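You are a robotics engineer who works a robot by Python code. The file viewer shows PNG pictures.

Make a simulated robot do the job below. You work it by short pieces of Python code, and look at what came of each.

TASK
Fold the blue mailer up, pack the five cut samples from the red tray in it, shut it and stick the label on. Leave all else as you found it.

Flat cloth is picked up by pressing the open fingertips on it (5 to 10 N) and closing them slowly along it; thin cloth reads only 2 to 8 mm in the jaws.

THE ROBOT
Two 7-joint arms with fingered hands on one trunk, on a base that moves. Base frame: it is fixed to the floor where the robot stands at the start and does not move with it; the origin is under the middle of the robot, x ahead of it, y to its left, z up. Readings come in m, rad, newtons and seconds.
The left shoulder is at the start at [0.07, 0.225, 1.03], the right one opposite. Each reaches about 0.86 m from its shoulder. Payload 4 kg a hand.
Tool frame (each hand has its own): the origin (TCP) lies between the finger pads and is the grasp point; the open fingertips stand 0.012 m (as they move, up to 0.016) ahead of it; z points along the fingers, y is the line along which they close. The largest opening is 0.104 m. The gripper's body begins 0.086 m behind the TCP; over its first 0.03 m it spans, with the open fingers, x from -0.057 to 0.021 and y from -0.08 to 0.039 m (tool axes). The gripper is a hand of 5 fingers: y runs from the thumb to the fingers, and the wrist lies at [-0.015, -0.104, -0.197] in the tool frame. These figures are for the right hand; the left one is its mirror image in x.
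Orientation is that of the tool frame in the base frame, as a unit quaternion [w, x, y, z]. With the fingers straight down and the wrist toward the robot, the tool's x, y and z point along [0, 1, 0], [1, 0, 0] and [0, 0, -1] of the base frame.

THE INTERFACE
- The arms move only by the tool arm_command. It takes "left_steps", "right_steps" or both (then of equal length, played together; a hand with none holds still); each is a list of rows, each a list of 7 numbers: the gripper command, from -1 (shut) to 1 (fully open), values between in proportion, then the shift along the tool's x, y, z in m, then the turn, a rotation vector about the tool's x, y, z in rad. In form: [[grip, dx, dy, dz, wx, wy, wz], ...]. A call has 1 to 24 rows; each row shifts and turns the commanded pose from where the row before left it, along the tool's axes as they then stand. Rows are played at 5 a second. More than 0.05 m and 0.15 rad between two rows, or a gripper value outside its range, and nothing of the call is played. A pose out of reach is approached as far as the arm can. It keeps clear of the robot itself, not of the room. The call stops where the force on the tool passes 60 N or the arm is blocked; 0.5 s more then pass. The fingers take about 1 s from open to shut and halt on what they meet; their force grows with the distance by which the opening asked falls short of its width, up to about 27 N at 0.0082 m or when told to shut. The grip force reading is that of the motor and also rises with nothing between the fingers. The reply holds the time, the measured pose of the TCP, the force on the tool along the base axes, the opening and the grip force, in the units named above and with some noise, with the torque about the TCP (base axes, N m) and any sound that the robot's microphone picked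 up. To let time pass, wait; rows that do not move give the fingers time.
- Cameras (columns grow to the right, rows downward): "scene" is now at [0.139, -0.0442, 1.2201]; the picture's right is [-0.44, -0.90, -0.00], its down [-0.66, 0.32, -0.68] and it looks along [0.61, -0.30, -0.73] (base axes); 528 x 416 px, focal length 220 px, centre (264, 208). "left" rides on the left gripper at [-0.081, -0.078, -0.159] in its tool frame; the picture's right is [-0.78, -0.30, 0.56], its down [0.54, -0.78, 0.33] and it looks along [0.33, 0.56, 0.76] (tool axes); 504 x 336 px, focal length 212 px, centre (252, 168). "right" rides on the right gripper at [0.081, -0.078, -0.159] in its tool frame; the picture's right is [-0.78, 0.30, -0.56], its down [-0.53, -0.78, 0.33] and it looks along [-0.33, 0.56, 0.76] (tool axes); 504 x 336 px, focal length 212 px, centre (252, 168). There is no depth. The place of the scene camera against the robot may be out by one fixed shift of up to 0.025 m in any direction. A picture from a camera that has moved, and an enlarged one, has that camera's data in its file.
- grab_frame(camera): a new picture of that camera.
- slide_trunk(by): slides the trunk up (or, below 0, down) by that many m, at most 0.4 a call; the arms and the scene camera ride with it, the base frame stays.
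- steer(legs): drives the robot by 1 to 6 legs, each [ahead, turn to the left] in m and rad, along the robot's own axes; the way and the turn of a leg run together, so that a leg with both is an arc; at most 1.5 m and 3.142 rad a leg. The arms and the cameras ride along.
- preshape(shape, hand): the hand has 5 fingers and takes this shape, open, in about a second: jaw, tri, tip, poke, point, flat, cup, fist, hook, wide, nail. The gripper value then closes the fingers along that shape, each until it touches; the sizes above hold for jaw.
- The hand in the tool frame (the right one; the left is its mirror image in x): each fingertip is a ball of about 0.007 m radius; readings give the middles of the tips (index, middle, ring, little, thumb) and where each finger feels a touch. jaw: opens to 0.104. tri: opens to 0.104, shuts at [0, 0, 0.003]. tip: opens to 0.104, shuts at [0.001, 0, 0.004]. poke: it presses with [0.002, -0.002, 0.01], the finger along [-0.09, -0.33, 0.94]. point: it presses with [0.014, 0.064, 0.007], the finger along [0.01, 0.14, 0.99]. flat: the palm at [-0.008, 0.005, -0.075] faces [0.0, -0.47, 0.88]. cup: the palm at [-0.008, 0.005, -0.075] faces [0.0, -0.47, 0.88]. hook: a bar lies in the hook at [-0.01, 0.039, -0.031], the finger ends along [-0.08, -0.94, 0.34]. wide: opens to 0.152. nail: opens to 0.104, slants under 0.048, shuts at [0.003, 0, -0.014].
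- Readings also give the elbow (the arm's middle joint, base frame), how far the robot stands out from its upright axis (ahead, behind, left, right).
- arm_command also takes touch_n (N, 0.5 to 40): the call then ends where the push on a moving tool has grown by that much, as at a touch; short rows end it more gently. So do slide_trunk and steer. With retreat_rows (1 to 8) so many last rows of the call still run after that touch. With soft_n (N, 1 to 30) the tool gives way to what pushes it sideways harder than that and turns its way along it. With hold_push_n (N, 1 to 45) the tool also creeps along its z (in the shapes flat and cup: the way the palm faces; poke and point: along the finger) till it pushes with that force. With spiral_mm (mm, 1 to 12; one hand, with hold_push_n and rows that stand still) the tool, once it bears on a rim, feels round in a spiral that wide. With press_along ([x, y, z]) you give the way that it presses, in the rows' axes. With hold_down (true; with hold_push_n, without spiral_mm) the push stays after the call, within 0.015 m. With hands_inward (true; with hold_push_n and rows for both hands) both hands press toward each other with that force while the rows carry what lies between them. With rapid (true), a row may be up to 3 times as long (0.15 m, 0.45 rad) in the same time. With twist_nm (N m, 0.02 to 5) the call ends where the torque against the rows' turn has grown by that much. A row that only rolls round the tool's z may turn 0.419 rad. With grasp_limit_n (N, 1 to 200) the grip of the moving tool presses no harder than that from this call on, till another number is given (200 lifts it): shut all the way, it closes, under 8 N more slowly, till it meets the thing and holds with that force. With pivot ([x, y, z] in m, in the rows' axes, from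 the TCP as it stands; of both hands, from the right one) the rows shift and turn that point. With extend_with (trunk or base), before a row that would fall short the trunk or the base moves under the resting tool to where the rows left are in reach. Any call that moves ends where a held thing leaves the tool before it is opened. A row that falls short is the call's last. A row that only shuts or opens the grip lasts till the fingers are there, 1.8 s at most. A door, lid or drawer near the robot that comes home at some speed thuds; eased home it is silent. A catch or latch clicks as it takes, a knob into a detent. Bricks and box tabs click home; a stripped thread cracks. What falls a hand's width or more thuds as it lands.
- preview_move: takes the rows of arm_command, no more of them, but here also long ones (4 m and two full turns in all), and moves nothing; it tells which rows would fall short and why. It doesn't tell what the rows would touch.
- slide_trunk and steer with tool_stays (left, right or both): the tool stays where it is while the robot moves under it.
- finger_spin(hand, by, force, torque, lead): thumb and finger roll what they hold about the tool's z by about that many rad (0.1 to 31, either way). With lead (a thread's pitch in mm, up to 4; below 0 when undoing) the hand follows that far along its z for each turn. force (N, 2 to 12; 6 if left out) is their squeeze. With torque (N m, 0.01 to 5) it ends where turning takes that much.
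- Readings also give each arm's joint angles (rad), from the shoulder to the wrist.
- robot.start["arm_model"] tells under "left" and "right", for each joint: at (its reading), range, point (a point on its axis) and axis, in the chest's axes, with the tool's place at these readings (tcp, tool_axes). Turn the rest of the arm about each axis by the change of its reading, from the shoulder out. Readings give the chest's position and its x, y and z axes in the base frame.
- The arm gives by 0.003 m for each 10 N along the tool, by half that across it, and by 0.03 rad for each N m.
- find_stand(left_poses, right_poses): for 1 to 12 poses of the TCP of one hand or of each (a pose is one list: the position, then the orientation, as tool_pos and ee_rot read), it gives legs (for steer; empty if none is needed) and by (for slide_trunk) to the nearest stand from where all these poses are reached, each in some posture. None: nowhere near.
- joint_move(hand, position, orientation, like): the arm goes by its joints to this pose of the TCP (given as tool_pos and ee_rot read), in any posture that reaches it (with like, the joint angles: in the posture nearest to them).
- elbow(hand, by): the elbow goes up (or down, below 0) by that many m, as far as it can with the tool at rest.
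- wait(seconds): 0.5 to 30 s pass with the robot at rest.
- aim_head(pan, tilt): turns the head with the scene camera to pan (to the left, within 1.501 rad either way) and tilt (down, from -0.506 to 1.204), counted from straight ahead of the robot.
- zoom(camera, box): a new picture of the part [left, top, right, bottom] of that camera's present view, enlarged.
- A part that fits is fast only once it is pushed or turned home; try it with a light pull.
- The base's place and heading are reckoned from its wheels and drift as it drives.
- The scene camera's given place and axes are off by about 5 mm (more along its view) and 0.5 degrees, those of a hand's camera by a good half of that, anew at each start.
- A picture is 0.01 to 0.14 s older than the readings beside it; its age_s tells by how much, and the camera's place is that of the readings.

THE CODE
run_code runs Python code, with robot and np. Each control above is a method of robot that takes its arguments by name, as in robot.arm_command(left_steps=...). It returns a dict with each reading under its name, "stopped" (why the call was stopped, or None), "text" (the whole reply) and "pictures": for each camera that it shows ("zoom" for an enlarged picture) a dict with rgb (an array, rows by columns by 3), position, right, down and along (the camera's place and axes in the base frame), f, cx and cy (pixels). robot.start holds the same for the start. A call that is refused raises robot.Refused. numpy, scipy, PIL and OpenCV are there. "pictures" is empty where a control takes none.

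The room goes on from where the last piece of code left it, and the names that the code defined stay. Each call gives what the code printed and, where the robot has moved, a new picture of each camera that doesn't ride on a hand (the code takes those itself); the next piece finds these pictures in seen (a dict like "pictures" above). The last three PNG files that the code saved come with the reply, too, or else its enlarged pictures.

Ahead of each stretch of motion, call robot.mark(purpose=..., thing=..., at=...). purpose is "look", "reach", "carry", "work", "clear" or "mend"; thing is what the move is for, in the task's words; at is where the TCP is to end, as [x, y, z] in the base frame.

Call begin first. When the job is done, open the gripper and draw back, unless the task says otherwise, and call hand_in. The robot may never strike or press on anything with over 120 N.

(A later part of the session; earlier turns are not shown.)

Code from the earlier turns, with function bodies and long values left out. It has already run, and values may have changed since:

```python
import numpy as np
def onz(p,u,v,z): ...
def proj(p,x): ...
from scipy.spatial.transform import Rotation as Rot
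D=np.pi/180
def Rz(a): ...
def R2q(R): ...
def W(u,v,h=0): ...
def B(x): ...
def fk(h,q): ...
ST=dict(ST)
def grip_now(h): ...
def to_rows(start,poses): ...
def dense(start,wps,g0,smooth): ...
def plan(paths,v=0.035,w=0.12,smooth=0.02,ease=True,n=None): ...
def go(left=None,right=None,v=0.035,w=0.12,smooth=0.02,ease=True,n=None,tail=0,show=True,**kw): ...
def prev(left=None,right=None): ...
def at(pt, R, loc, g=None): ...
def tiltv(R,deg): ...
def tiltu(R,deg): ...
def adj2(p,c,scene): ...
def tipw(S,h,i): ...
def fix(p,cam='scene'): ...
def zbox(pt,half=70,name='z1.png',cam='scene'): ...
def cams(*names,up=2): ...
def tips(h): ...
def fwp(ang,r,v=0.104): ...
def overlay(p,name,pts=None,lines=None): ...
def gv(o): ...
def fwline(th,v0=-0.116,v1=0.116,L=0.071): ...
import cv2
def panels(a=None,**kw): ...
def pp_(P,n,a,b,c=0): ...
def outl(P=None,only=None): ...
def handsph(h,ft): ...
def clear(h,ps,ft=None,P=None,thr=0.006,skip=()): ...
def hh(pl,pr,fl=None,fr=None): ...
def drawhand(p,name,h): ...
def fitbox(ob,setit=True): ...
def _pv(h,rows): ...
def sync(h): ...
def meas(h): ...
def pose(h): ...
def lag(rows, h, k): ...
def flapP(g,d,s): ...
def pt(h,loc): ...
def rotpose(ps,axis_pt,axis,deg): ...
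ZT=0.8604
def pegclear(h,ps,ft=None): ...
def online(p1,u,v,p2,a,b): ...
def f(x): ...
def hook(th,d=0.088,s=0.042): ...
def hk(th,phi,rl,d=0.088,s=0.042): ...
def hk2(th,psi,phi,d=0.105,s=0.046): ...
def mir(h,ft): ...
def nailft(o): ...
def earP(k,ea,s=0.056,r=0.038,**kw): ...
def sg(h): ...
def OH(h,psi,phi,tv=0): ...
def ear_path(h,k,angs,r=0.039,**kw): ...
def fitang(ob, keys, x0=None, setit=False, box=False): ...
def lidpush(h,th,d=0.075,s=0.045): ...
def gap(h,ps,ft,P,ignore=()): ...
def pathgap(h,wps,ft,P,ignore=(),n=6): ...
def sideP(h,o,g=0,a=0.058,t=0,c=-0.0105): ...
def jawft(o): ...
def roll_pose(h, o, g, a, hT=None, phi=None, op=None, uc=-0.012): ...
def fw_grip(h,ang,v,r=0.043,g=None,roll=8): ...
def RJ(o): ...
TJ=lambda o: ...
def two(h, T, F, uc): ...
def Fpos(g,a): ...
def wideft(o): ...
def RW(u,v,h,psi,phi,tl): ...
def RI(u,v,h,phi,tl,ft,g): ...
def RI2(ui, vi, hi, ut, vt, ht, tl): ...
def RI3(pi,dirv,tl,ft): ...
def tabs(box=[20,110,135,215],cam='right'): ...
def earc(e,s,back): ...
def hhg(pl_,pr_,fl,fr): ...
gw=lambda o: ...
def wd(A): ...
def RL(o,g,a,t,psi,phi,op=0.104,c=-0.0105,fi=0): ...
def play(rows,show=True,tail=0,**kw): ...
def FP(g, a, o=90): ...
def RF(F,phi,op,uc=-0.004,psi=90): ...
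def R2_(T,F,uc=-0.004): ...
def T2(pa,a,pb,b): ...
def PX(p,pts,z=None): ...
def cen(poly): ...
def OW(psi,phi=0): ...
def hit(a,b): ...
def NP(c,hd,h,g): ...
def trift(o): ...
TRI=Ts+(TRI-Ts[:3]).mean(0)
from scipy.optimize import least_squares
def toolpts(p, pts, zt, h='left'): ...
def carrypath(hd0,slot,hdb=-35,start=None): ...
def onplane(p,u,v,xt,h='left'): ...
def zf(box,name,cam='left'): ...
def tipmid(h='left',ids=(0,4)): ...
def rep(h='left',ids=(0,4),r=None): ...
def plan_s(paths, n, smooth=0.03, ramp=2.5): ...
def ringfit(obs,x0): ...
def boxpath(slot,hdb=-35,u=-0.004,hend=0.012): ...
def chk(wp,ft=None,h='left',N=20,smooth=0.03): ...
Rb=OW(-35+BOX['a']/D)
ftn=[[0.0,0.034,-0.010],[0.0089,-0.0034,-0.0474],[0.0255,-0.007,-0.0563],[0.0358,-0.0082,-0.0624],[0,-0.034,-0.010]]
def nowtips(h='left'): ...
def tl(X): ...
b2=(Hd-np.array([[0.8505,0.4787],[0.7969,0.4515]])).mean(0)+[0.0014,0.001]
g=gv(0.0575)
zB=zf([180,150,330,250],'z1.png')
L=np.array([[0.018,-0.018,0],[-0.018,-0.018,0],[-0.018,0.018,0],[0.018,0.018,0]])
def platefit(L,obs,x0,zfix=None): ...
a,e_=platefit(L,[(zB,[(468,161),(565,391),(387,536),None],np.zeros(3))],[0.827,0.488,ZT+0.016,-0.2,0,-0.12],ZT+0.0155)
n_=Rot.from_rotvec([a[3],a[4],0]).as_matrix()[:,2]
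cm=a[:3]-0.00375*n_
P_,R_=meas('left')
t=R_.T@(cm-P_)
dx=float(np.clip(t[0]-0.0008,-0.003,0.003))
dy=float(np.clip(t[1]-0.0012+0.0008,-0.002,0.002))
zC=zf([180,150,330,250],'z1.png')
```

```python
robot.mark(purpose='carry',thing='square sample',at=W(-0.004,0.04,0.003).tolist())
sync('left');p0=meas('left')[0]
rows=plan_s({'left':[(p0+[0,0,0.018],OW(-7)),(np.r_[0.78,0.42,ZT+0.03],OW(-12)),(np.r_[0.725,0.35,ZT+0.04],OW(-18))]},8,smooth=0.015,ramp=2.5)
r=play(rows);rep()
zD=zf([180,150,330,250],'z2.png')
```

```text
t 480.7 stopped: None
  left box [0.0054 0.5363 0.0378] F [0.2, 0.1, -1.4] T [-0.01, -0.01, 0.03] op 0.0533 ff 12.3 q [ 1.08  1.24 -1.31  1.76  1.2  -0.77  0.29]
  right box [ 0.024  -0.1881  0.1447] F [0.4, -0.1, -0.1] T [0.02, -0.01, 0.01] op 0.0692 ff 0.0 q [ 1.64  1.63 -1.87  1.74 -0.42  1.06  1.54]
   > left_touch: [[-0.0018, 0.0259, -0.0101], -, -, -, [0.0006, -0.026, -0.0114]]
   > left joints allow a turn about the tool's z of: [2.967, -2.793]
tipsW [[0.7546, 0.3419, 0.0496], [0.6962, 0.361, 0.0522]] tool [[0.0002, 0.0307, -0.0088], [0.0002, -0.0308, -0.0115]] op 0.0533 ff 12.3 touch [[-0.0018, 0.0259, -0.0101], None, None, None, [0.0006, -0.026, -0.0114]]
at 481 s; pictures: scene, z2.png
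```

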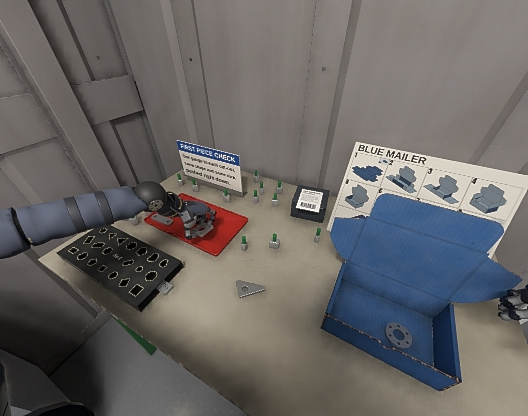

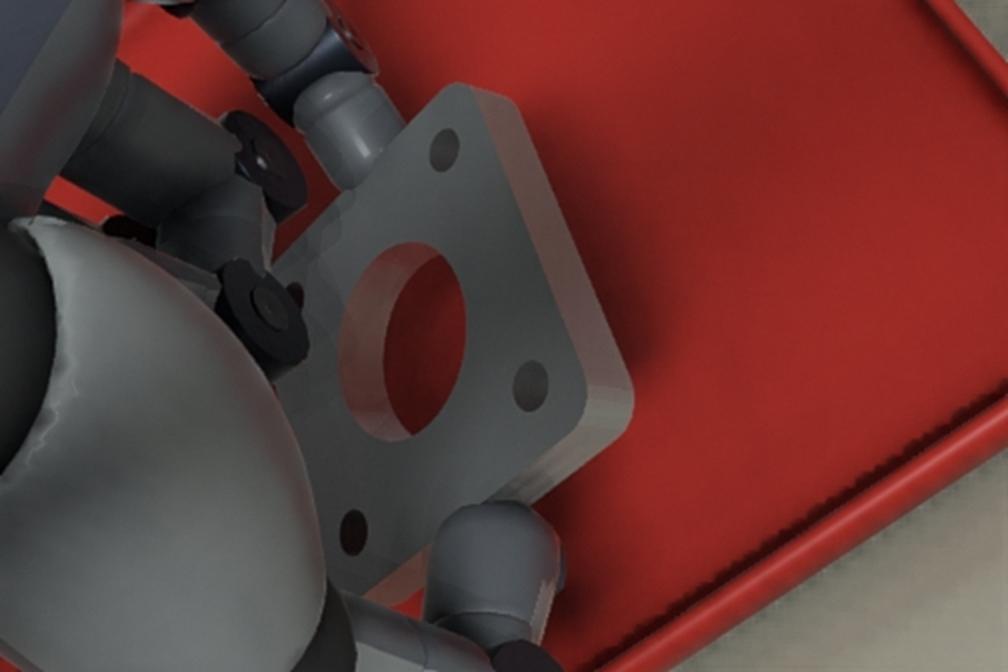

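```python
wp=[(np.r_[0.665,0.28,ZT+0.062],OW(-27)),(np.r_[0.635,0.19,ZT+0.08],OW(-35))]+[(W(-0.014,0.17,0.098),Rb),(W(-0.006,0.055,0.102),Rb),(W(-0.002,0.036,0.065),Rb),(W(-0.002,0.036,0.003),Rb)]
chk(wp)
rows=plan_s({'left':wp},19,ramp=3);print(max(np.linalg.norm(x[1:4]) for x in rows['left']))
r=play(rows);rep()
pl,=cams('left')
```

```text
[(96, 42, 'table/idx'), (69, 49, 'table/idx'), (46, 56, 'table/idx'), (31, 62, 'table/idx'), (29, 69, 'table/idx'), (40, 74, 'table/idx'), (60, 80, 'table/idx'), (79, 84, 'table/idx'), (90, 87, 'table/idx'), (101, 90, 'table/idx'), (109, 80, 'dL/idx'), (121, 61, 'dL/idx'), (138, 53, 'dL/idx'), (159, 34, 'sL/idx'), (170, 22, 'sL/idx'), (180, 26, 'sL/thumb'), (193, 30, 'sL/thumb'), (201, 34, 'sL/thumb'), (199, 28, 'front/thumb'), (195, 25, 'front/thumb'), (189, 11, 'table/idx')]
0.03724679675990559
t 484.9 stopped: None
  left box [-0.0022  0.035   0.0029] F [-0.3, 0.0, -1.8] T [0.02, -0.02, 0.0] op 0.0533 ff 12.4 q [ 1.1   0.17 -1.55  1.75  0.63 -1.14  0.86]
  right box [ 0.0241 -0.1885  0.1444] F [-0.2, -0.5, -0.5] T [0.01, 0.02, -0.02] op 0.0692 ff 0.1 q [ 1.64  1.63 -1.88  1.74 -0.42  1.06  1.54]
   > left_touch: [[-0.0011, 0.0273, -0.0094], -, -, -, [-0.0001, -0.0253, -0.0104]]
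   > left joints allow a turn about the tool's z of: [2.269, -1.745]
tipsW [[0.6346, -0.1597, 0.0148], [0.5925, -0.1148, 0.0173]] tool [[0.0002, 0.0307, -0.0088], [0.0002, -0.0308, -0.0115]] op 0.0533 ff 12.4 touch [[-0.0011, 0.0273, -0.0094], None, None, None, [-0.0001, -0.0253, -0.0104]]
at 485 s; pictures: scene, left.png
```

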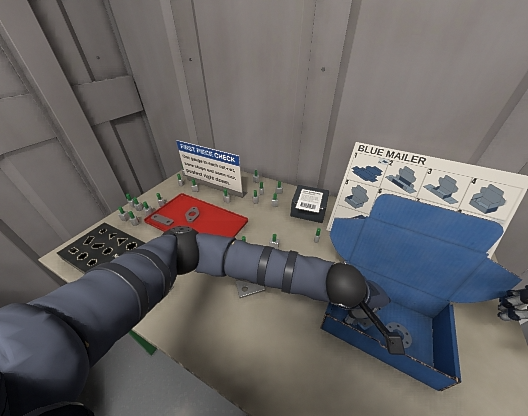

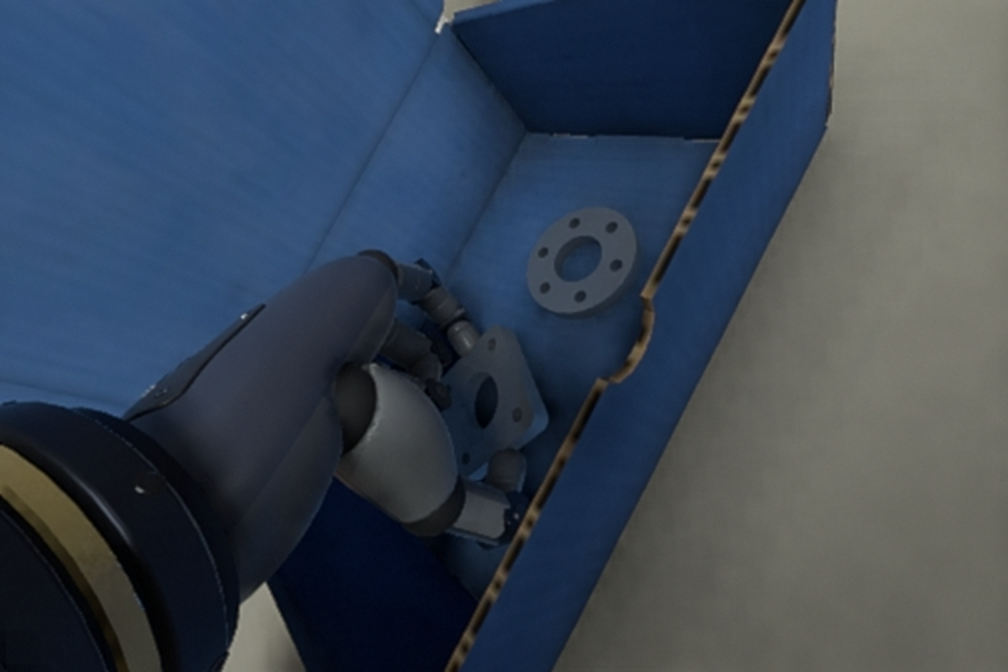

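```python
z3=zbox(np.r_[0.795,0.49,ZT+0.01],half=30,name='z3.png')
print(PX(zC,[(851,371)]),PX(zC,[(510,42),(740,50),(800,80),(955,340),(955,380),(895,468),(860,480),(640,433)]).round(4))
```

```text
[[0.7920025  0.44199926]] [[0.8583 0.4564]
 [0.8334 0.4315]
 [0.8247 0.4278]
 [0.7882 0.431 ]
 [0.7848 0.4334]
 [0.7808 0.4438]
 [0.7819 0.4476]
 [0.8006 0.4667]]
at 485 s; pictures: z3.png
```

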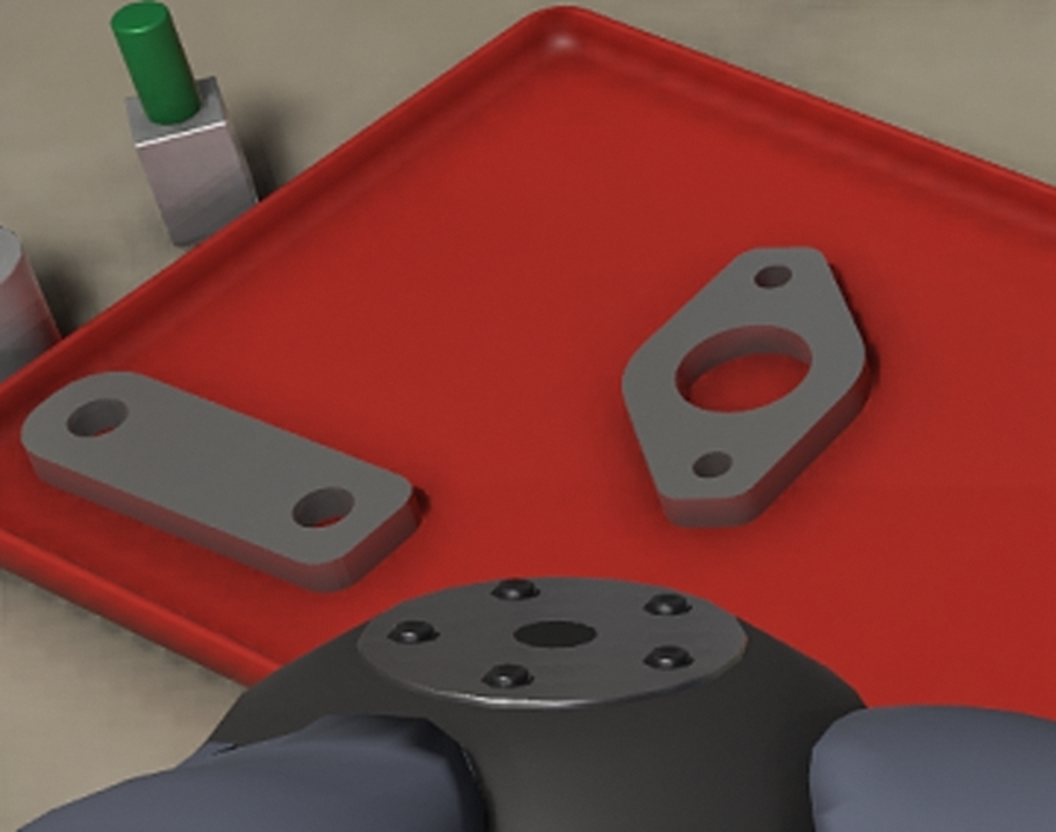

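```python
H=PX(z3,[(773,276),(712,464)])-b2;DC=H.mean(0);e=H[0]-H[1];da=np.degrees(np.arctan2(e[1],e[0]))
S1=PX(z3,[(622,390),(661,492)])-b2;S2=PX(z3,[(826,256),(864,347)])-b2
an=[np.degrees(np.arctan2(*(S[0]-S[1])[::-1])) for S in(S1,S2)];hd=np.mean(an)-90
ey=np.array([np.cos(hd*D),np.sin(hd*D)]);print(DC,da,an,hd,(S1-DC)@ey,(S2-DC)@ey)
LK=PX(z3,[(97,416),(324,506)])-b2;print(LK,LK.mean(0),DC-0.054*ey,PX(z3,[(410,485)])-b2)
g=gv(0.059)
robot.mark(purpose='clear',thing='square sample',at=W(-0.002,0.036,0.1).tolist())
r=play({'left':[[-1,0,0,0.0012,0,0,0],[g,0,0,-0.001,0,0,0],[gv(0.066),0,0,-0.004,0,0,0]]});rep()
robot.mark(purpose='reach',thing='diamond-shaped sample',at=[float(DC[0]),float(DC[1]),ZT-0.001])
g=gv(0.066);tm=np.array([0,-0.0003,-0.0125])
wp=[(W(-0.002,0.036,0.07),Rb,g),(W(-0.008,0.065,0.105),Rb,gv(0.05)),(W(-0.012,0.17,0.105),Rb,gv(0.042)),(np.r_[0.66,0.28,ZT+0.10],OW(hd),gv(0.042)),at(np.r_[DC-[0.015,0.018],ZT+0.06],OW(hd),tm,gv(0.049)),at(np.r_[DC,ZT+0.025],OW(hd),tm,gv(0.049))]
chk(wp,ftn)
rows=plan_s({'left':wp},19,ramp=2,smooth=0.025);print(max(np.linalg.norm(x[1:4]) for x in rows['left']))
r=play(rows,tail=1);rep()
zE=zf([165,130,375,270],'z1.png')
```

```text
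[0.82056647 0.45228917] 19.253313559778697 [np.float64(45.01062707524349), np.float64(43.731268375905685)] -45.62905227442541 [-0.02430502 -0.02391057] [0.02468943 0.02431105]
[[0.76735369 0.57244223]
 [0.75794367 0.51064732]] [0.76264868 0.54154477] [0.78280421 0.49088985] [[0.76845507 0.49773649]]
t 486.5 stopped: None
  left box [-0.0018  0.0357  0.0077] F [0.0, 0.4, 0.9] T [-0.02, 0.0, 0.02] op 0.0655 ff 0.1 q [ 1.11  0.17 -1.54  1.76  0.65 -1.15  0.85]
  right box [ 0.0239 -0.1886  0.1446] F [-0.1, -0.1, -0.2] T [-0.01, 0.0, 0.01] op 0.0692 ff 0.0 q [ 1.64  1.63 -1.88  1.74 -0.42  1.06  1.54]
   > left_touch: [[-0.0034, 0.042, 0.008], -, -, -, -]
   > left joints allow a turn about the tool's z of: [2.269, -1.745]
tipsW [[0.6412, -0.1663, 0.0105], [0.5871, -0.1079, 0.013]] tool [[0.0, 0.0401, 0.0002], [0.0001, -0.0395, -0.0023]] op 0.0655 ff 0.1 touch [[-0.0034, 0.042, 0.008], None, None, None, None]
[(189, 13, 'table/idx'), (197, 23, 'front/thumb'), (201, 31, 'iL/thumb'), (196, 30, 'sL/thumb'), (182, 30, 'sL/thumb'), (169, 30, 'sL/idx'), (152, 48, 'dL/idx'), (129, 53, 'dL/idx'), (113, 73, 'dL/idx'), (99, 103, 'dL/idx'), (90, 106, 'table/idx'), (73, 105, 'table/idx'), (59, 104, 'table/idx'), (57, 103, 'table/idx'), (57, 96, 'table/idx'), (64, 88, 'table/idx'), (85, 78, 'table/idx'), (114, 69, 'table/idx'), (145, 60, 'table/idx'), (122, 48, 'table/idx'), (100, 23, 'table/idx')]
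0.04412973829414216
t 491.0 stopped: None
  left box [0.078  0.6551 0.0095] F [0.0, -0.8, -0.1] T [0.01, -0.01, 0.0] op 0.0492 ff 0.0 q [ 1.15  0.82 -1.13  0.65  1.9  -1.12 -1.19]
  right box [ 0.0239 -0.1882  0.1447] F [-0.1, 0.0, 0.2] T [0.03, 0.01, 0.0] op 0.0692 ff 0.1 q [ 1.64  1.63 -1.88  1.74 -0.42  1.06  1.54]
   > left joints allow a turn about the tool's z of: [0.175, -2.793]
tipsW [[0.8425, 0.4287, 0.025], [0.7987, 0.4745, 0.0265]] tool [[-0.0013, 0.0317, -0.0125], [-0.0004, -0.0317, -0.014]] op 0.0492 ff 0.0 touch None
at 491 s; pictures: scene, z1.png
```

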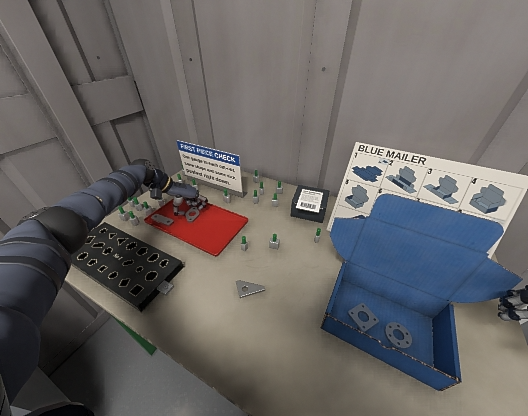

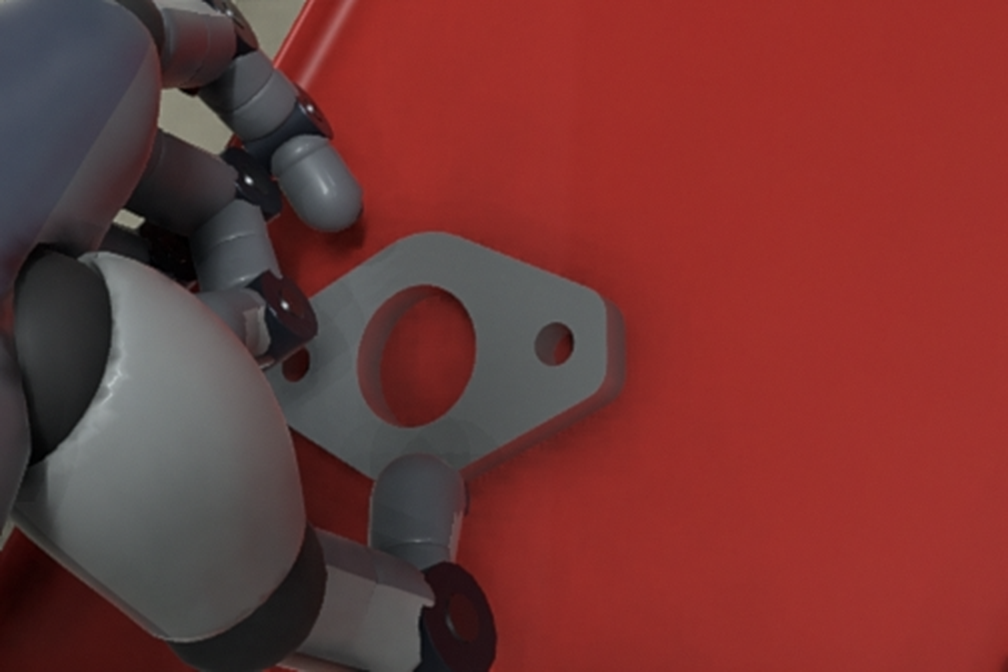

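```python
H=PX(zE,[(295,361),(554,343)]);c=H.mean(0)
S1=PX(zE,[(470,463),(590,397)]);S2=PX(zE,[(315,296),(395,243)])
ey=np.array([np.cos(hd*D),np.sin(hd*D)]);ex=np.array([-ey[1],ey[0]])
print(c,np.linalg.norm(H[0]-H[1]),(S1-c)@ey,(S2-c)@ey,(S1-c)@ex,(S2-c)@ex)
cy=((S1-c)@ey).mean()/2+((S2-c)@ey).mean()/2
DC=c+(cy-0.0012)*ey-0.0008*ex
m=(tipw(ST,'left',0)+tipw(ST,'left',4))/2;d=DC-m[:2];print(DC,m,d@ex,d@ey)
g=gv(0.049);dz=m[2]-ZT-0.0120
rows=[[g,d@ex,d@ey,0.003,-0.015,0,0],[g,0,0,(dz-0.003)*0.4,0,0,0],[g,0,0,(dz-0.003)*0.4,0,0,0],[g,0,0,(dz-0.003)*0.2,0,0,0]]+[[g,0,0,0,0,0,0]]*2
r=play({'left':rows},hold_push_n=5,grasp_limit_n=7);rep()
zE=zf([180,150,330,250],'z1.png')
```

```text
[0.82186478 0.45260392] 0.06011328828685812 [-0.0246273 -0.0247166] [0.02371341 0.02365887] [-0.0035934 -0.029285 ] [ 0.01802926 -0.0039851 ]
[0.82010907 0.45325461] [0.82061843 0.45161408 0.88615155] 0.000783121737546892 -0.0015288975449924288
t 492.4 stopped: None
  left box [ 0.0769  0.6565 -0.0045] F [-0.6, 1.4, 6.9] T [0.1, 0.09, 0.0] op 0.0488 ff 0.1 q [ 1.12  0.8  -1.11  0.6   1.92 -1.1  -1.25]
  right box [ 0.0221 -0.1884  0.1462] F [-0.1, 0.0, 0.3] T [-0.01, 0.03, -0.04] op 0.0692 ff 0.0 q [ 1.64  1.63 -1.88  1.74 -0.42  1.06  1.54]
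   > left_mean force: [-0.02, 0.88, 8.06]
   > left_touch: [[-0.0027, 0.0282, -0.0071], -, -, -, [0.0032, -0.0262, -0.0063]]
   > right_mean force: [0.19, -0.35, -0.02]
   > left joints allow a turn about the tool's z of: [0.0, -2.793]
tipsW [[0.8415, 0.4303, 0.0114], [0.7978, 0.4763, 0.0121]] tool [[-0.0013, 0.0317, -0.0125], [-0.0004, -0.0317, -0.014]] op 0.0488 ff 0.1 touch [[-0.0027, 0.0282, -0.0071], None, None, None, [0.0032, -0.0262, -0.0063]]
at 492 s; pictures: scene, z1.png
```

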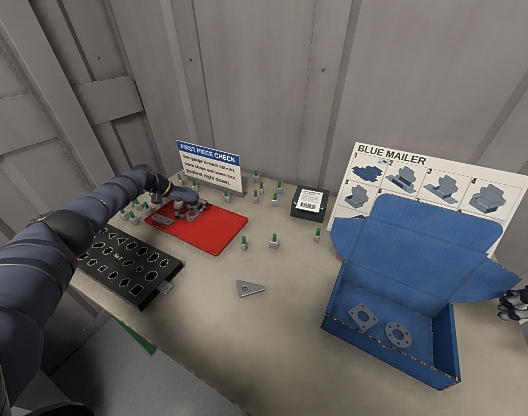

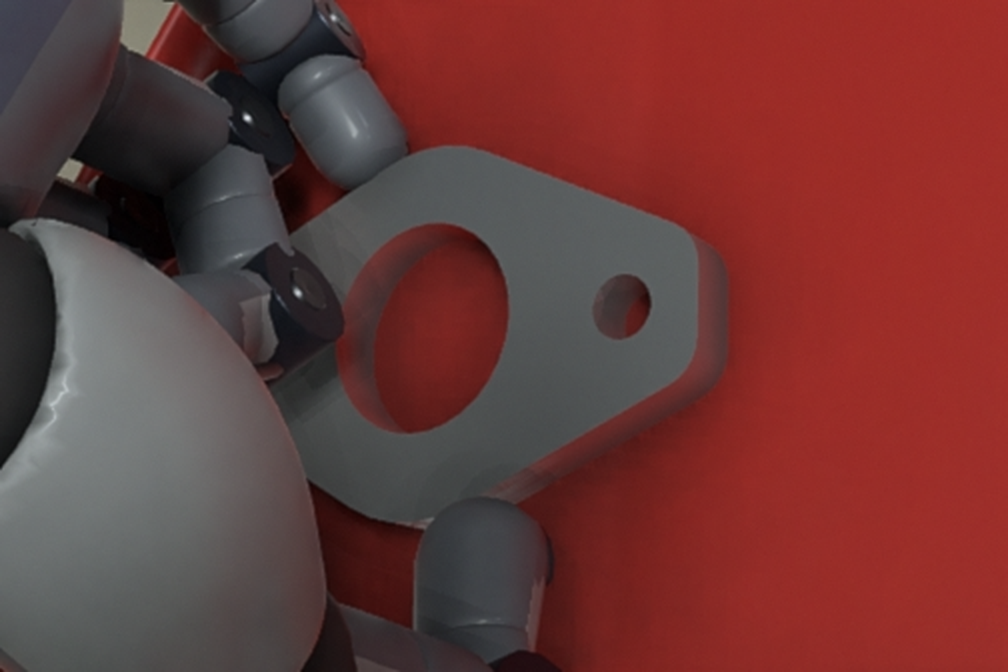

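```python
r=play({'left':[[-1,0,0,0,0,0,0]]*5},hold_push_n=7,grasp_limit_n=16);rep()
zA=zf([180,150,330,250],'z1.png')
robot.mark(purpose='carry',thing='diamond-shaped sample',at=W(-0.004,-0.04,0.01).tolist())
r=play({'left':[[-1,0,0,-0.005,0,0,0],[-1,0,0,-0.007,0,0,0],[-1,0,0,-0.007,0,0,0]]});rep()
zB=zf([180,150,330,250],'z2.png')
z3=zbox(np.r_[DC,ZT+0.025],half=20,name='z3.png')
```

```text
t 493.9 stopped: None
  left box [ 0.077   0.6583 -0.0076] F [-0.9, 0.6, 7.5] T [0.06, 0.02, 0.02] op 0.0437 ff 15.8 q [ 1.12  0.8  -1.1   0.59  1.92 -1.1  -1.25]
  right box [ 0.0219 -0.1885  0.1465] F [0.6, 0.4, -0.1] T [-0.01, 0.0, 0.02] op 0.0692 ff 0.1 q [ 1.64  1.63 -1.88  1.74 -0.42  1.06  1.54]
   > left_mean force: [-0.86, 1.15, 6.27]
   > left_touch: [[-0.0007, 0.0247, -0.0117], -, -, -, [0.0003, -0.0244, -0.0108]]
   > right_mean force: [0.22, -0.07, -0.14]
   > left joints allow a turn about the tool's z of: [0.0, -2.793]
tipsW [[0.8401, 0.4343, 0.0088], [0.7994, 0.4749, 0.0101]] tool [[-0.0011, 0.0287, -0.0131], [-0.0017, -0.0287, -0.0151]] op 0.0437 ff 15.8 touch [[-0.0007, 0.0247, -0.0117], None, None, None, [0.0003, -0.0244, -0.0108]]
t 494.9 stopped: None
  left box [0.0777 0.6582 0.0082] F [-0.4, -0.6, -1.2] T [0.01, 0.02, 0.02] op 0.0431 ff 15.8 q [ 1.14  0.82 -1.1   0.65  1.9  -1.12 -1.21]
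  right box [ 0.0243 -0.1892  0.1478] F [-0.4, 0.1, 0.2] T [-0.02, -0.02, 0.01] op 0.0692 ff 0.1 q [ 1.64  1.63 -1.87  1.74 -0.42  1.06  1.54]
   > left_touch: [[-0.0003, 0.0252, -0.0135], -, -, -, [-0.0009, -0.0244, -0.013]]
   > left joints allow a turn about the tool's z of: [0.175, -2.793]
tipsW [[0.8407, 0.4341, 0.0246], [0.8001, 0.4745, 0.0244]] tool [[-0.0011, 0.0287, -0.0131], [-0.0018, -0.0285, -0.0135]] op 0.0431 ff 15.8 touch [[-0.0003, 0.0252, -0.0135], None, None, None, [-0.0009, -0.0244, -0.013]]
at 495 s; pictures: scene, z1.png, z2.png, z3.png
```

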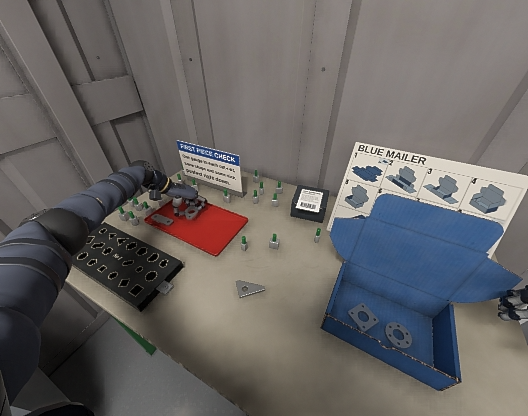

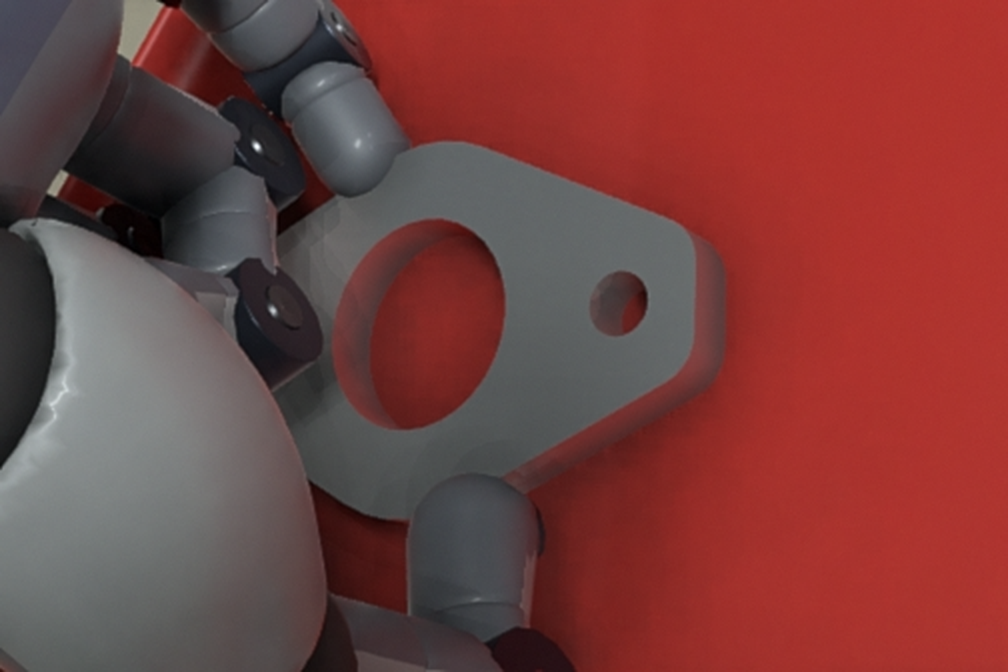

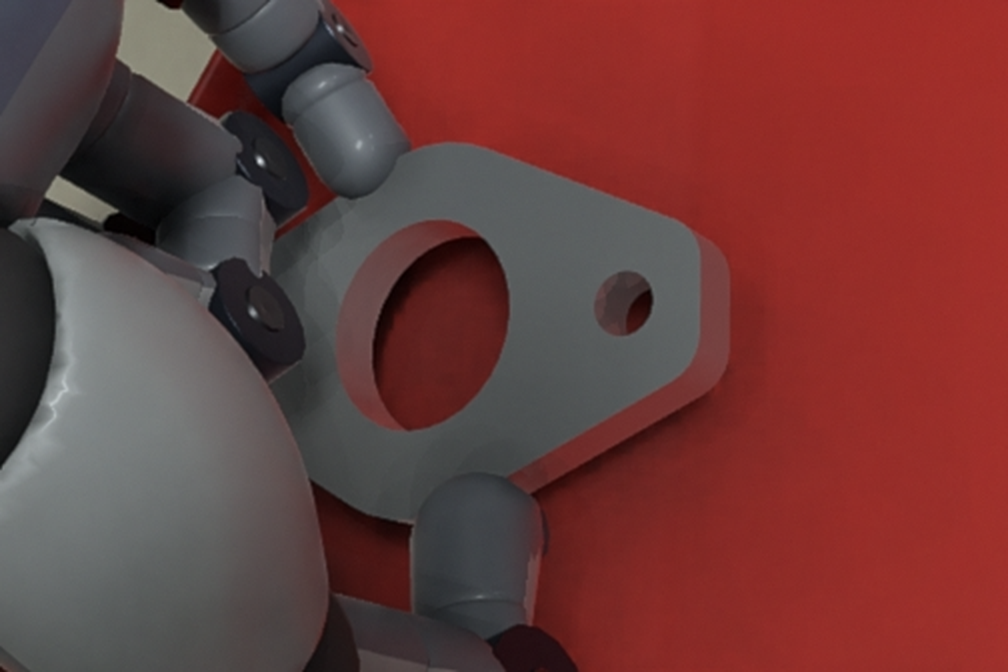

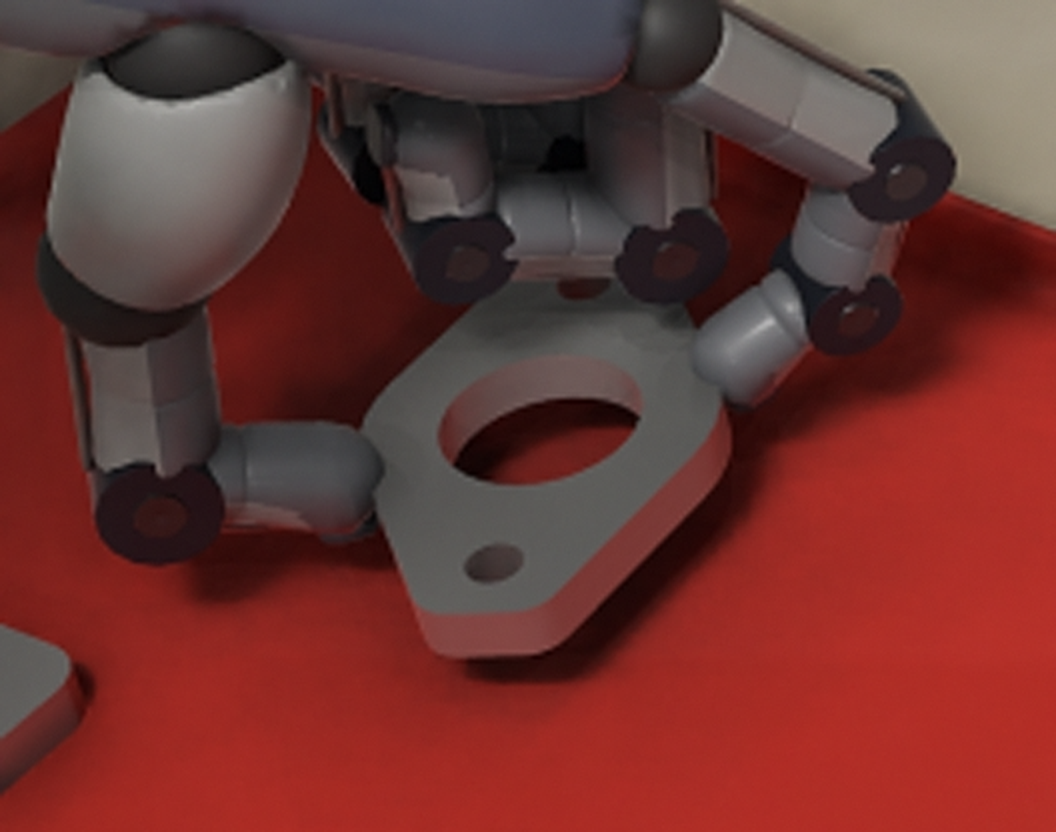

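```python
sync('left')
rows=plan_s({'left':[(np.r_[0.775,0.40,ZT+0.024],Rb),(np.r_[0.722,0.345,ZT+0.034],Rb)]},6,smooth=0.015,ramp=2)
r=play(rows);rep()
zD=zf([180,150,330,250],'z2.png')
```

```text
t 496.4 stopped: None
  left box [0.0033 0.5285 0.0311] F [-0.4, -0.5, -2.4] T [0.03, -0.01, 0.0] op 0.0429 ff 16.0 q [ 1.02  1.18 -1.22  1.57  1.72 -0.86 -0.6 ]
  right box [ 0.0245 -0.189   0.1476] F [0.4, -0.3, -0.6] T [0.01, 0.01, -0.02] op 0.0692 ff 0.0 q [ 1.64  1.63 -1.87  1.74 -0.42  1.06  1.55]
   > left_touch: [[-0.0002, 0.0248, -0.0132], -, -, -, [-0.0003, -0.0242, -0.0127]]
   > left joints allow a turn about the tool's z of: [2.443, -3.316]
tipsW [[0.7404, 0.3221, 0.0471], [0.701, 0.3636, 0.0477]] tool [[-0.0011, 0.0287, -0.0131], [-0.0018, -0.0285, -0.0135]] op 0.0429 ff 16.0 touch [[-0.0002, 0.0248, -0.0132], None, None, None, [-0.0003, -0.0242, -0.0127]]
at 496 s; pictures: scene, z2.png
```

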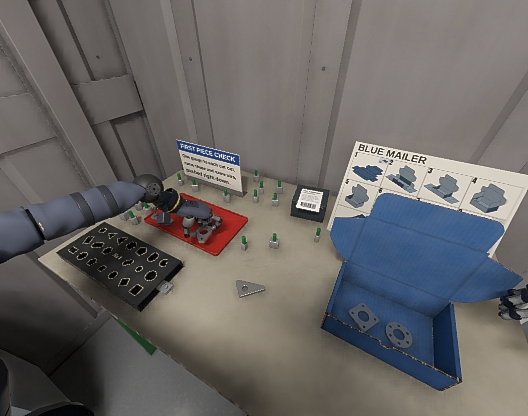

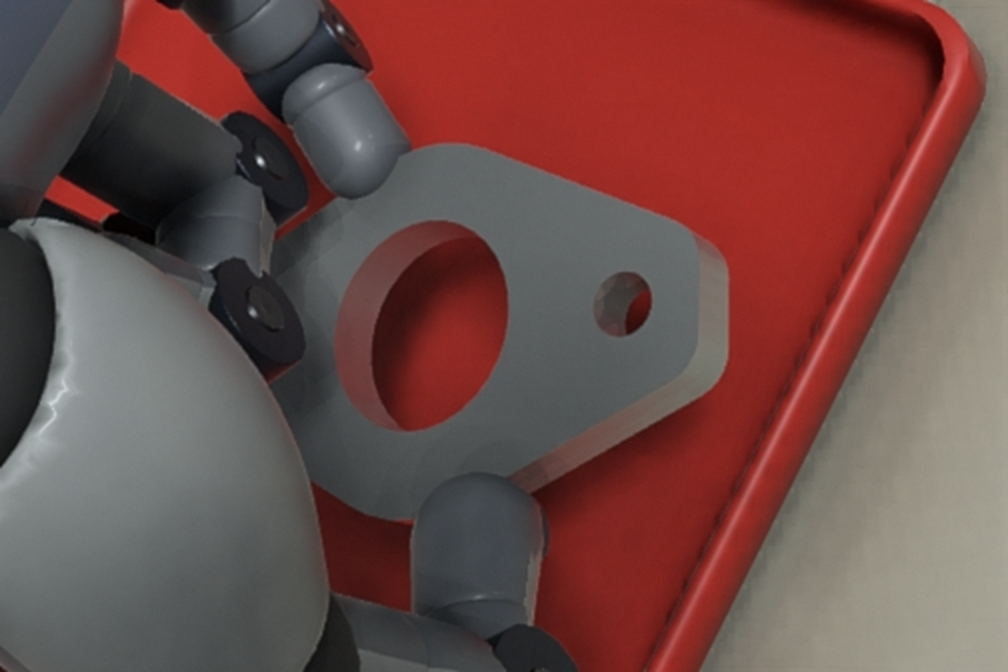

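```python
ps=fix(seen['scene'],'scene');rc=B(onz(ps,398.5,333.5,ZT+0.0105));sc_=B(onz(ps,362.5,315.5,ZT+0.0105));print(rc,sc_)
wp=[(np.r_[0.665,0.28,ZT+0.062],Rb),(np.r_[0.635,0.19,ZT+0.08],Rb)]+[(W(-0.014,0.17,0.096),Rb),(W(-0.006,-0.015,0.10),Rb),(W(-0.002,-0.039,0.065),Rb),(W(-0.002,-0.039,0.0035),Rb)]
chk(wp)
rows=plan_s({'left':wp},20,ramp=3);print(max(np.linalg.norm(x[1:4]) for x in rows['left']))
r=play(rows);rep()
pl,=cams('left')
```

```text
[-0.00265564 -0.03820713  0.00754972] [-0.00062938  0.04046454  0.00754972]
[(64, 40, 'table/idx'), (43, 50, 'table/idx'), (31, 61, 'table/idx'), (32, 70, 'table/idx'), (43, 76, 'table/idx'), (63, 82, 'table/idx'), (77, 87, 'table/idx'), (93, 91, 'table/idx'), (102, 94, 'table/idx'), (110, 75, 'dL/idx'), (125, 58, 'dL/idx'), (146, 44, 'sL/idx'), (167, 27, 'sL/idx'), (177, 27, 'sL/idx'), (191, 28, 'sL/thumb'), (210, 42, 'lid/palm'), (231, 41, 'lid/palm'), (249, 38, 'lid/palm'), (256, 29, 'front/thumb'), (254, 24, 'iR/idx'), (247, 13, 'table/idx')]
0.03897724107814248
t 500.7 stopped: None
  left box [-0.0022 -0.039   0.0034] F [0.4, 0.6, -1.3] T [-0.05, -0.01, 0.0] op 0.0428 ff 16.0 q [ 1.09 -0.05 -1.56  1.57  0.61 -1.17  0.89]
  right box [ 0.0244 -0.1896  0.1477] F [-0.1, 0.5, 0.7] T [0.0, -0.01, 0.02] op 0.0692 ff 0.1 q [ 1.64  1.63 -1.88  1.74 -0.42  1.06  1.54]
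   > left_touch: [[-0.0001, 0.0256, -0.0126], -, -, -, [-0.0008, -0.0241, -0.0123]]
   > left joints allow a turn about the tool's z of: [1.571, -0.873]
tipsW [[0.6167, -0.2317, 0.0194], [0.5774, -0.1903, 0.02]] tool [[-0.0011, 0.0287, -0.0131], [-0.0018, -0.0285, -0.0135]] op 0.0428 ff 16.0 touch [[-0.0001, 0.0256, -0.0126], None, None, None, [-0.0008, -0.0241, -0.0123]]
at 501 s; pictures: scene, left.png
```

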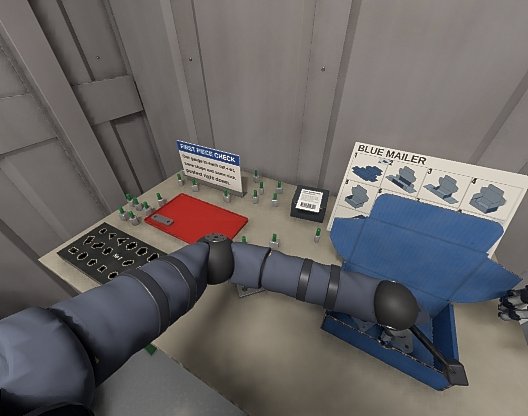

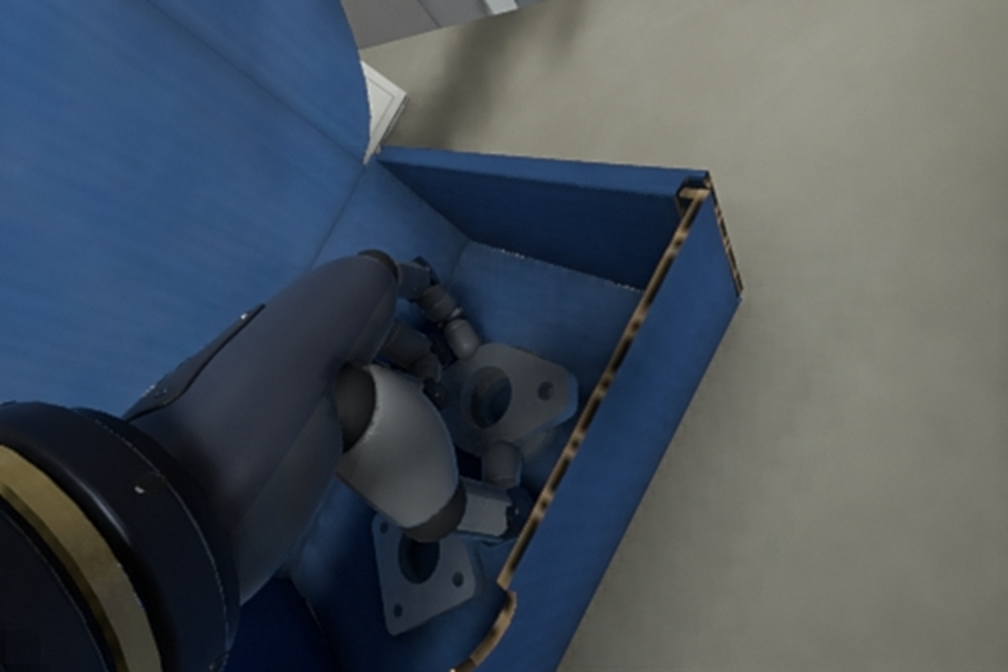

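```python
robot.mark(purpose='clear',thing='diamond-shaped sample',at=W(-0.002,-0.039,0.1).tolist())
r=play({'left':[[-1,0,0,0.001,0,0,0],[gv(0.052),0,0,-0.001,0,0,0],[gv(0.055),0,0,-0.004,0,0,0]]});rep()
c1=TRI[0];hd=0;tc=np.array([(c1[0]+0.6195)/2,c1[1]])
robot.mark(purpose='reach',thing='triangular sample on the table',at=[float(tc[0]),float(tc[1]),ZT-0.005])
g=gv(0.055);tm=np.array([-0.0008,0,-0.0132])
wp=[(W(-0.002,-0.037,0.07),Rb,g),(W(-0.008,-0.01,0.10),Rb,gv(0.05)),(W(-0.012,0.17,0.10),OW(-38),gv(0.040)),at(np.r_[tc-[-0.005,0.035],ZT+0.065],OW(-8),tm,gv(0.047)),at(np.r_[tc,ZT+0.024],OW(hd),tm,gv(0.047))]
chk(wp,ftn)
rows=plan_s({'left':wp},16,ramp=2,smooth=0.025);print(max(np.linalg.norm(x[1:4]) for x in rows['left']),max(np.linalg.norm(x[4:]) for x in rows['left']))
r=play(rows,tail=1);rep()
zE=zf([180,140,360,260],'z1.png')
z3=zbox(np.r_[tc,ZT+0.015],half=28,name='z3.png')
```

```text
t 501.8 stopped: None
  left box [-0.0005 -0.0392  0.0071] F [-0.4, -0.6, 0.7] T [0.01, 0.0, -0.05] op 0.0541 ff 0.1 q [ 1.1  -0.05 -1.55  1.58  0.61 -1.18  0.89]
  right box [ 0.0244 -0.1895  0.1475] F [-0.1, 0.1, -0.6] T [-0.01, -0.02, -0.02] op 0.0692 ff 0.0 q [ 1.64  1.63 -1.88  1.74 -0.42  1.06  1.54]
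   > left joints allow a turn about the tool's z of: [1.745, -0.873]
tipsW [[0.6238, -0.2353, 0.0188], [0.5753, -0.1848, 0.0204]] tool [[0.0008, 0.0347, -0.0088], [-0.0003, -0.0353, -0.0102]] op 0.0541 ff 0.1 touch None
[(247, 13, 'table/idx'), (252, 23, 'front/thumb'), (256, 24, 'front/thumb'), (255, 31, 'front/thumb'), (249, 39, 'lid/palm'), (237, 42, 'lid/palm'), (221, 42, 'lid/idx'), (206, 41, 'sL/thumb'), (192, 27, 'sL/thumb'), (181, 24, 'sL/thumb'), (172, 24, 'sL/idx'), (166, 29, 'sL/idx'), (150, 43, 'oL/idx'), (135, 49, 'dL/idx'), (123, 63, 'dL/idx'), (115, 79, 'table/idx'), (106, 71, 'table/idx'), (98, 62, 'table/idx'), (94, 50, 'table/idx'), (90, 35, 'table/idx'), (77, 16, 'table/idx')]
0.03484472302615068 0.11324535363719251
t 505.4 stopped: None
  left box [-0.0819  0.3289  0.0075] F [0.2, 0.0, 0.4] T [-0.03, 0.0, 0.03] op 0.0471 ff 0.1 q [ 0.96  0.95 -1.48  2.33  0.39 -1.4   1.44]
  right box [ 0.0244 -0.1893  0.1476] F [-0.3, -0.5, 0.2] T [-0.01, 0.01, 0.06] op 0.0692 ff 0.1 q [ 1.64  1.63 -1.88  1.74 -0.42  1.06  1.54]
   > left joints allow a turn about the tool's z of: [4.363, -1.396]
tipsW [[0.628, 0.1657, 0.0243], [0.5655, 0.1657, 0.0253]] tool [[-0.0008, 0.0313, -0.0138], [-0.001, -0.0312, -0.0148]] op 0.0471 ff 0.1 touch None
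at 505 s; pictures: scene, z1.png, z3.png
```

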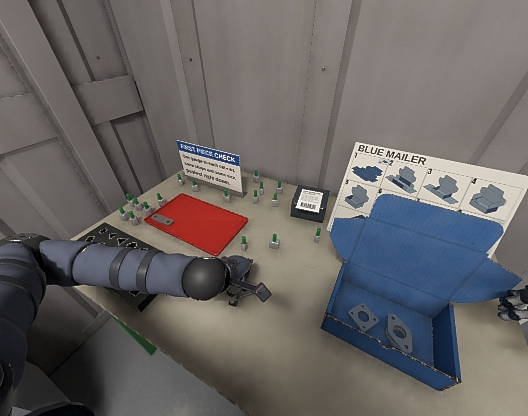

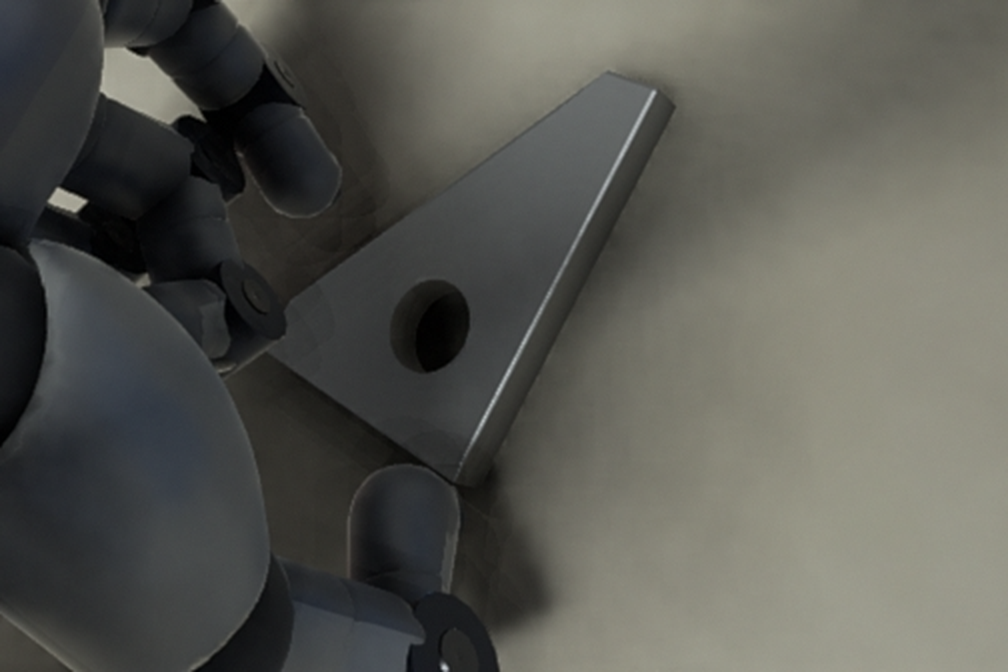

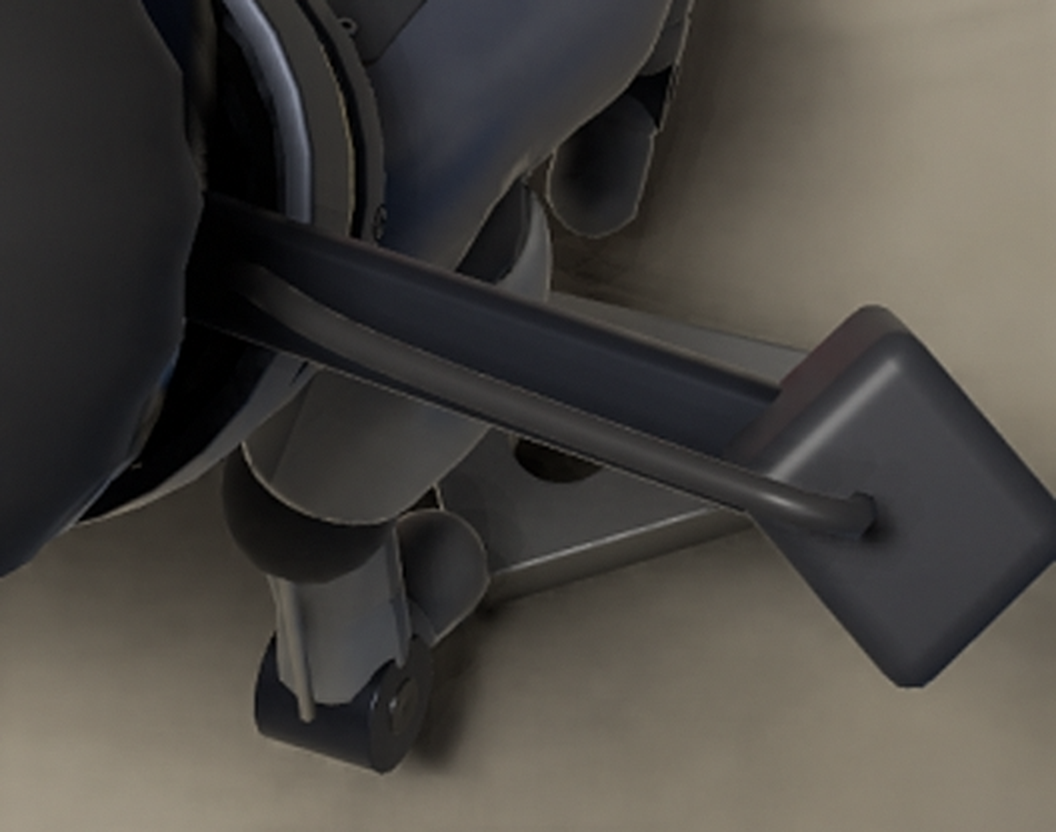

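```python
zt=ZT+0.007
X=PX(zE,[(455,480),(655,90),(608,72),(287,303),(270,353),(430,325)],zt);print(X.round(4))
e=X[3]-X[2];print('hyp normal',np.degrees(np.arctan2(e[1],e[0]))-90)
n=np.array([e[1],-e[0]])/np.linalg.norm(e);print('width',(X[3]-X[0])@n)
for i,(u,v) in((0,(301,178)),(4,(405,518))):
    t=tipw(ST,'left',i);print(t.round(4),(proj(zE,t)*2).round(0),onz(zE,u/2,v/2,t[2]).round(4))
print('bottom corner',PX(zE,[(478,487)],ZT).round(4))
poly=np.array([X[0],X[1],X[2],TRI[3]+(X[0]-TRI[0]),TRI[4]+(X[0]-TRI[0])]);A=cv2.contourArea((poly*1000).astype(np.float32));Ah=np.pi*7.5**2
com=(cen(poly)*A-X[5]*Ah)/(A-Ah);print(A,com)
```

```text
[[0.5737 0.1658]
 [0.6132 0.1101]
 [0.621  0.1153]
 [0.6179 0.1861]
 [0.611  0.1924]
 [0.5988 0.1608]]
hyp normal 2.4786881969532573
width 0.04501043456620641
[0.628  0.1657 0.8847] [298. 168.] [0.6259 0.1658 0.8847]
[0.5655 0.1657 0.8857] [407. 518.] [0.5656 0.166  0.8857]
bottom corner [[0.5735 0.1659]]
2144.9136390853673 [0.60424252 0.15408968]
at 505 s; pictures: none, as the robot has not moved
```

```python
g=gv(0.047);m=(tipw(ST,'left',0)+tipw(ST,'left',4))/2;dz=m[2]-ZT-0.0088
rows=[[g,-0.0008,-0.0016,0.005,-0.012,0,0.025],[g,0,0,(dz-0.005)*0.45,0,0,0],[g,0,0,(dz-0.005)*0.35,0,0,0],[g,0,0,(dz-0.005)*0.2,0,0,0]]+[[g,0,0,0,0,0,0]]*2
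r=play({'left':rows},hold_push_n=5,grasp_limit_n=7);rep()
zE=zf([180,150,330,250],'z1.png')
zF=zf([222,205,282,245],'z2.png')
```

```text
t 506.8 stopped: None
  left box [-0.0849  0.3266 -0.0097] F [-1.1, 0.2, 5.2] T [0.0, 0.14, 0.01] op 0.0471 ff 0.0 q [ 0.92  0.94 -1.49  2.3   0.34 -1.37  1.44]
  right box [ 0.024  -0.1895  0.1473] F [0.0, -0.3, 0.0] T [0.03, 0.02, 0.0] op 0.0692 ff 0.1 q [ 1.64  1.63 -1.88  1.74 -0.42  1.06  1.54]
   > left_mean force: [-1.27, 0.4, 8.13]
   > left_touch: [-, -, -, -, [0.0034, -0.026, -0.0059]]
   > right_mean force: [-0.05, -0.36, 0.05]
   > left joints allow a turn about the tool's z of: [4.363, -1.396]
tipsW [[0.6245, 0.1634, 0.0073], [0.562, 0.1646, 0.0079]] tool [[-0.0008, 0.0313, -0.0138], [-0.001, -0.0312, -0.0148]] op 0.0471 ff 0.0 touch [None, None, None, None, [0.0034, -0.026, -0.0059]]
at 507 s; pictures: scene, z1.png, z2.png
```

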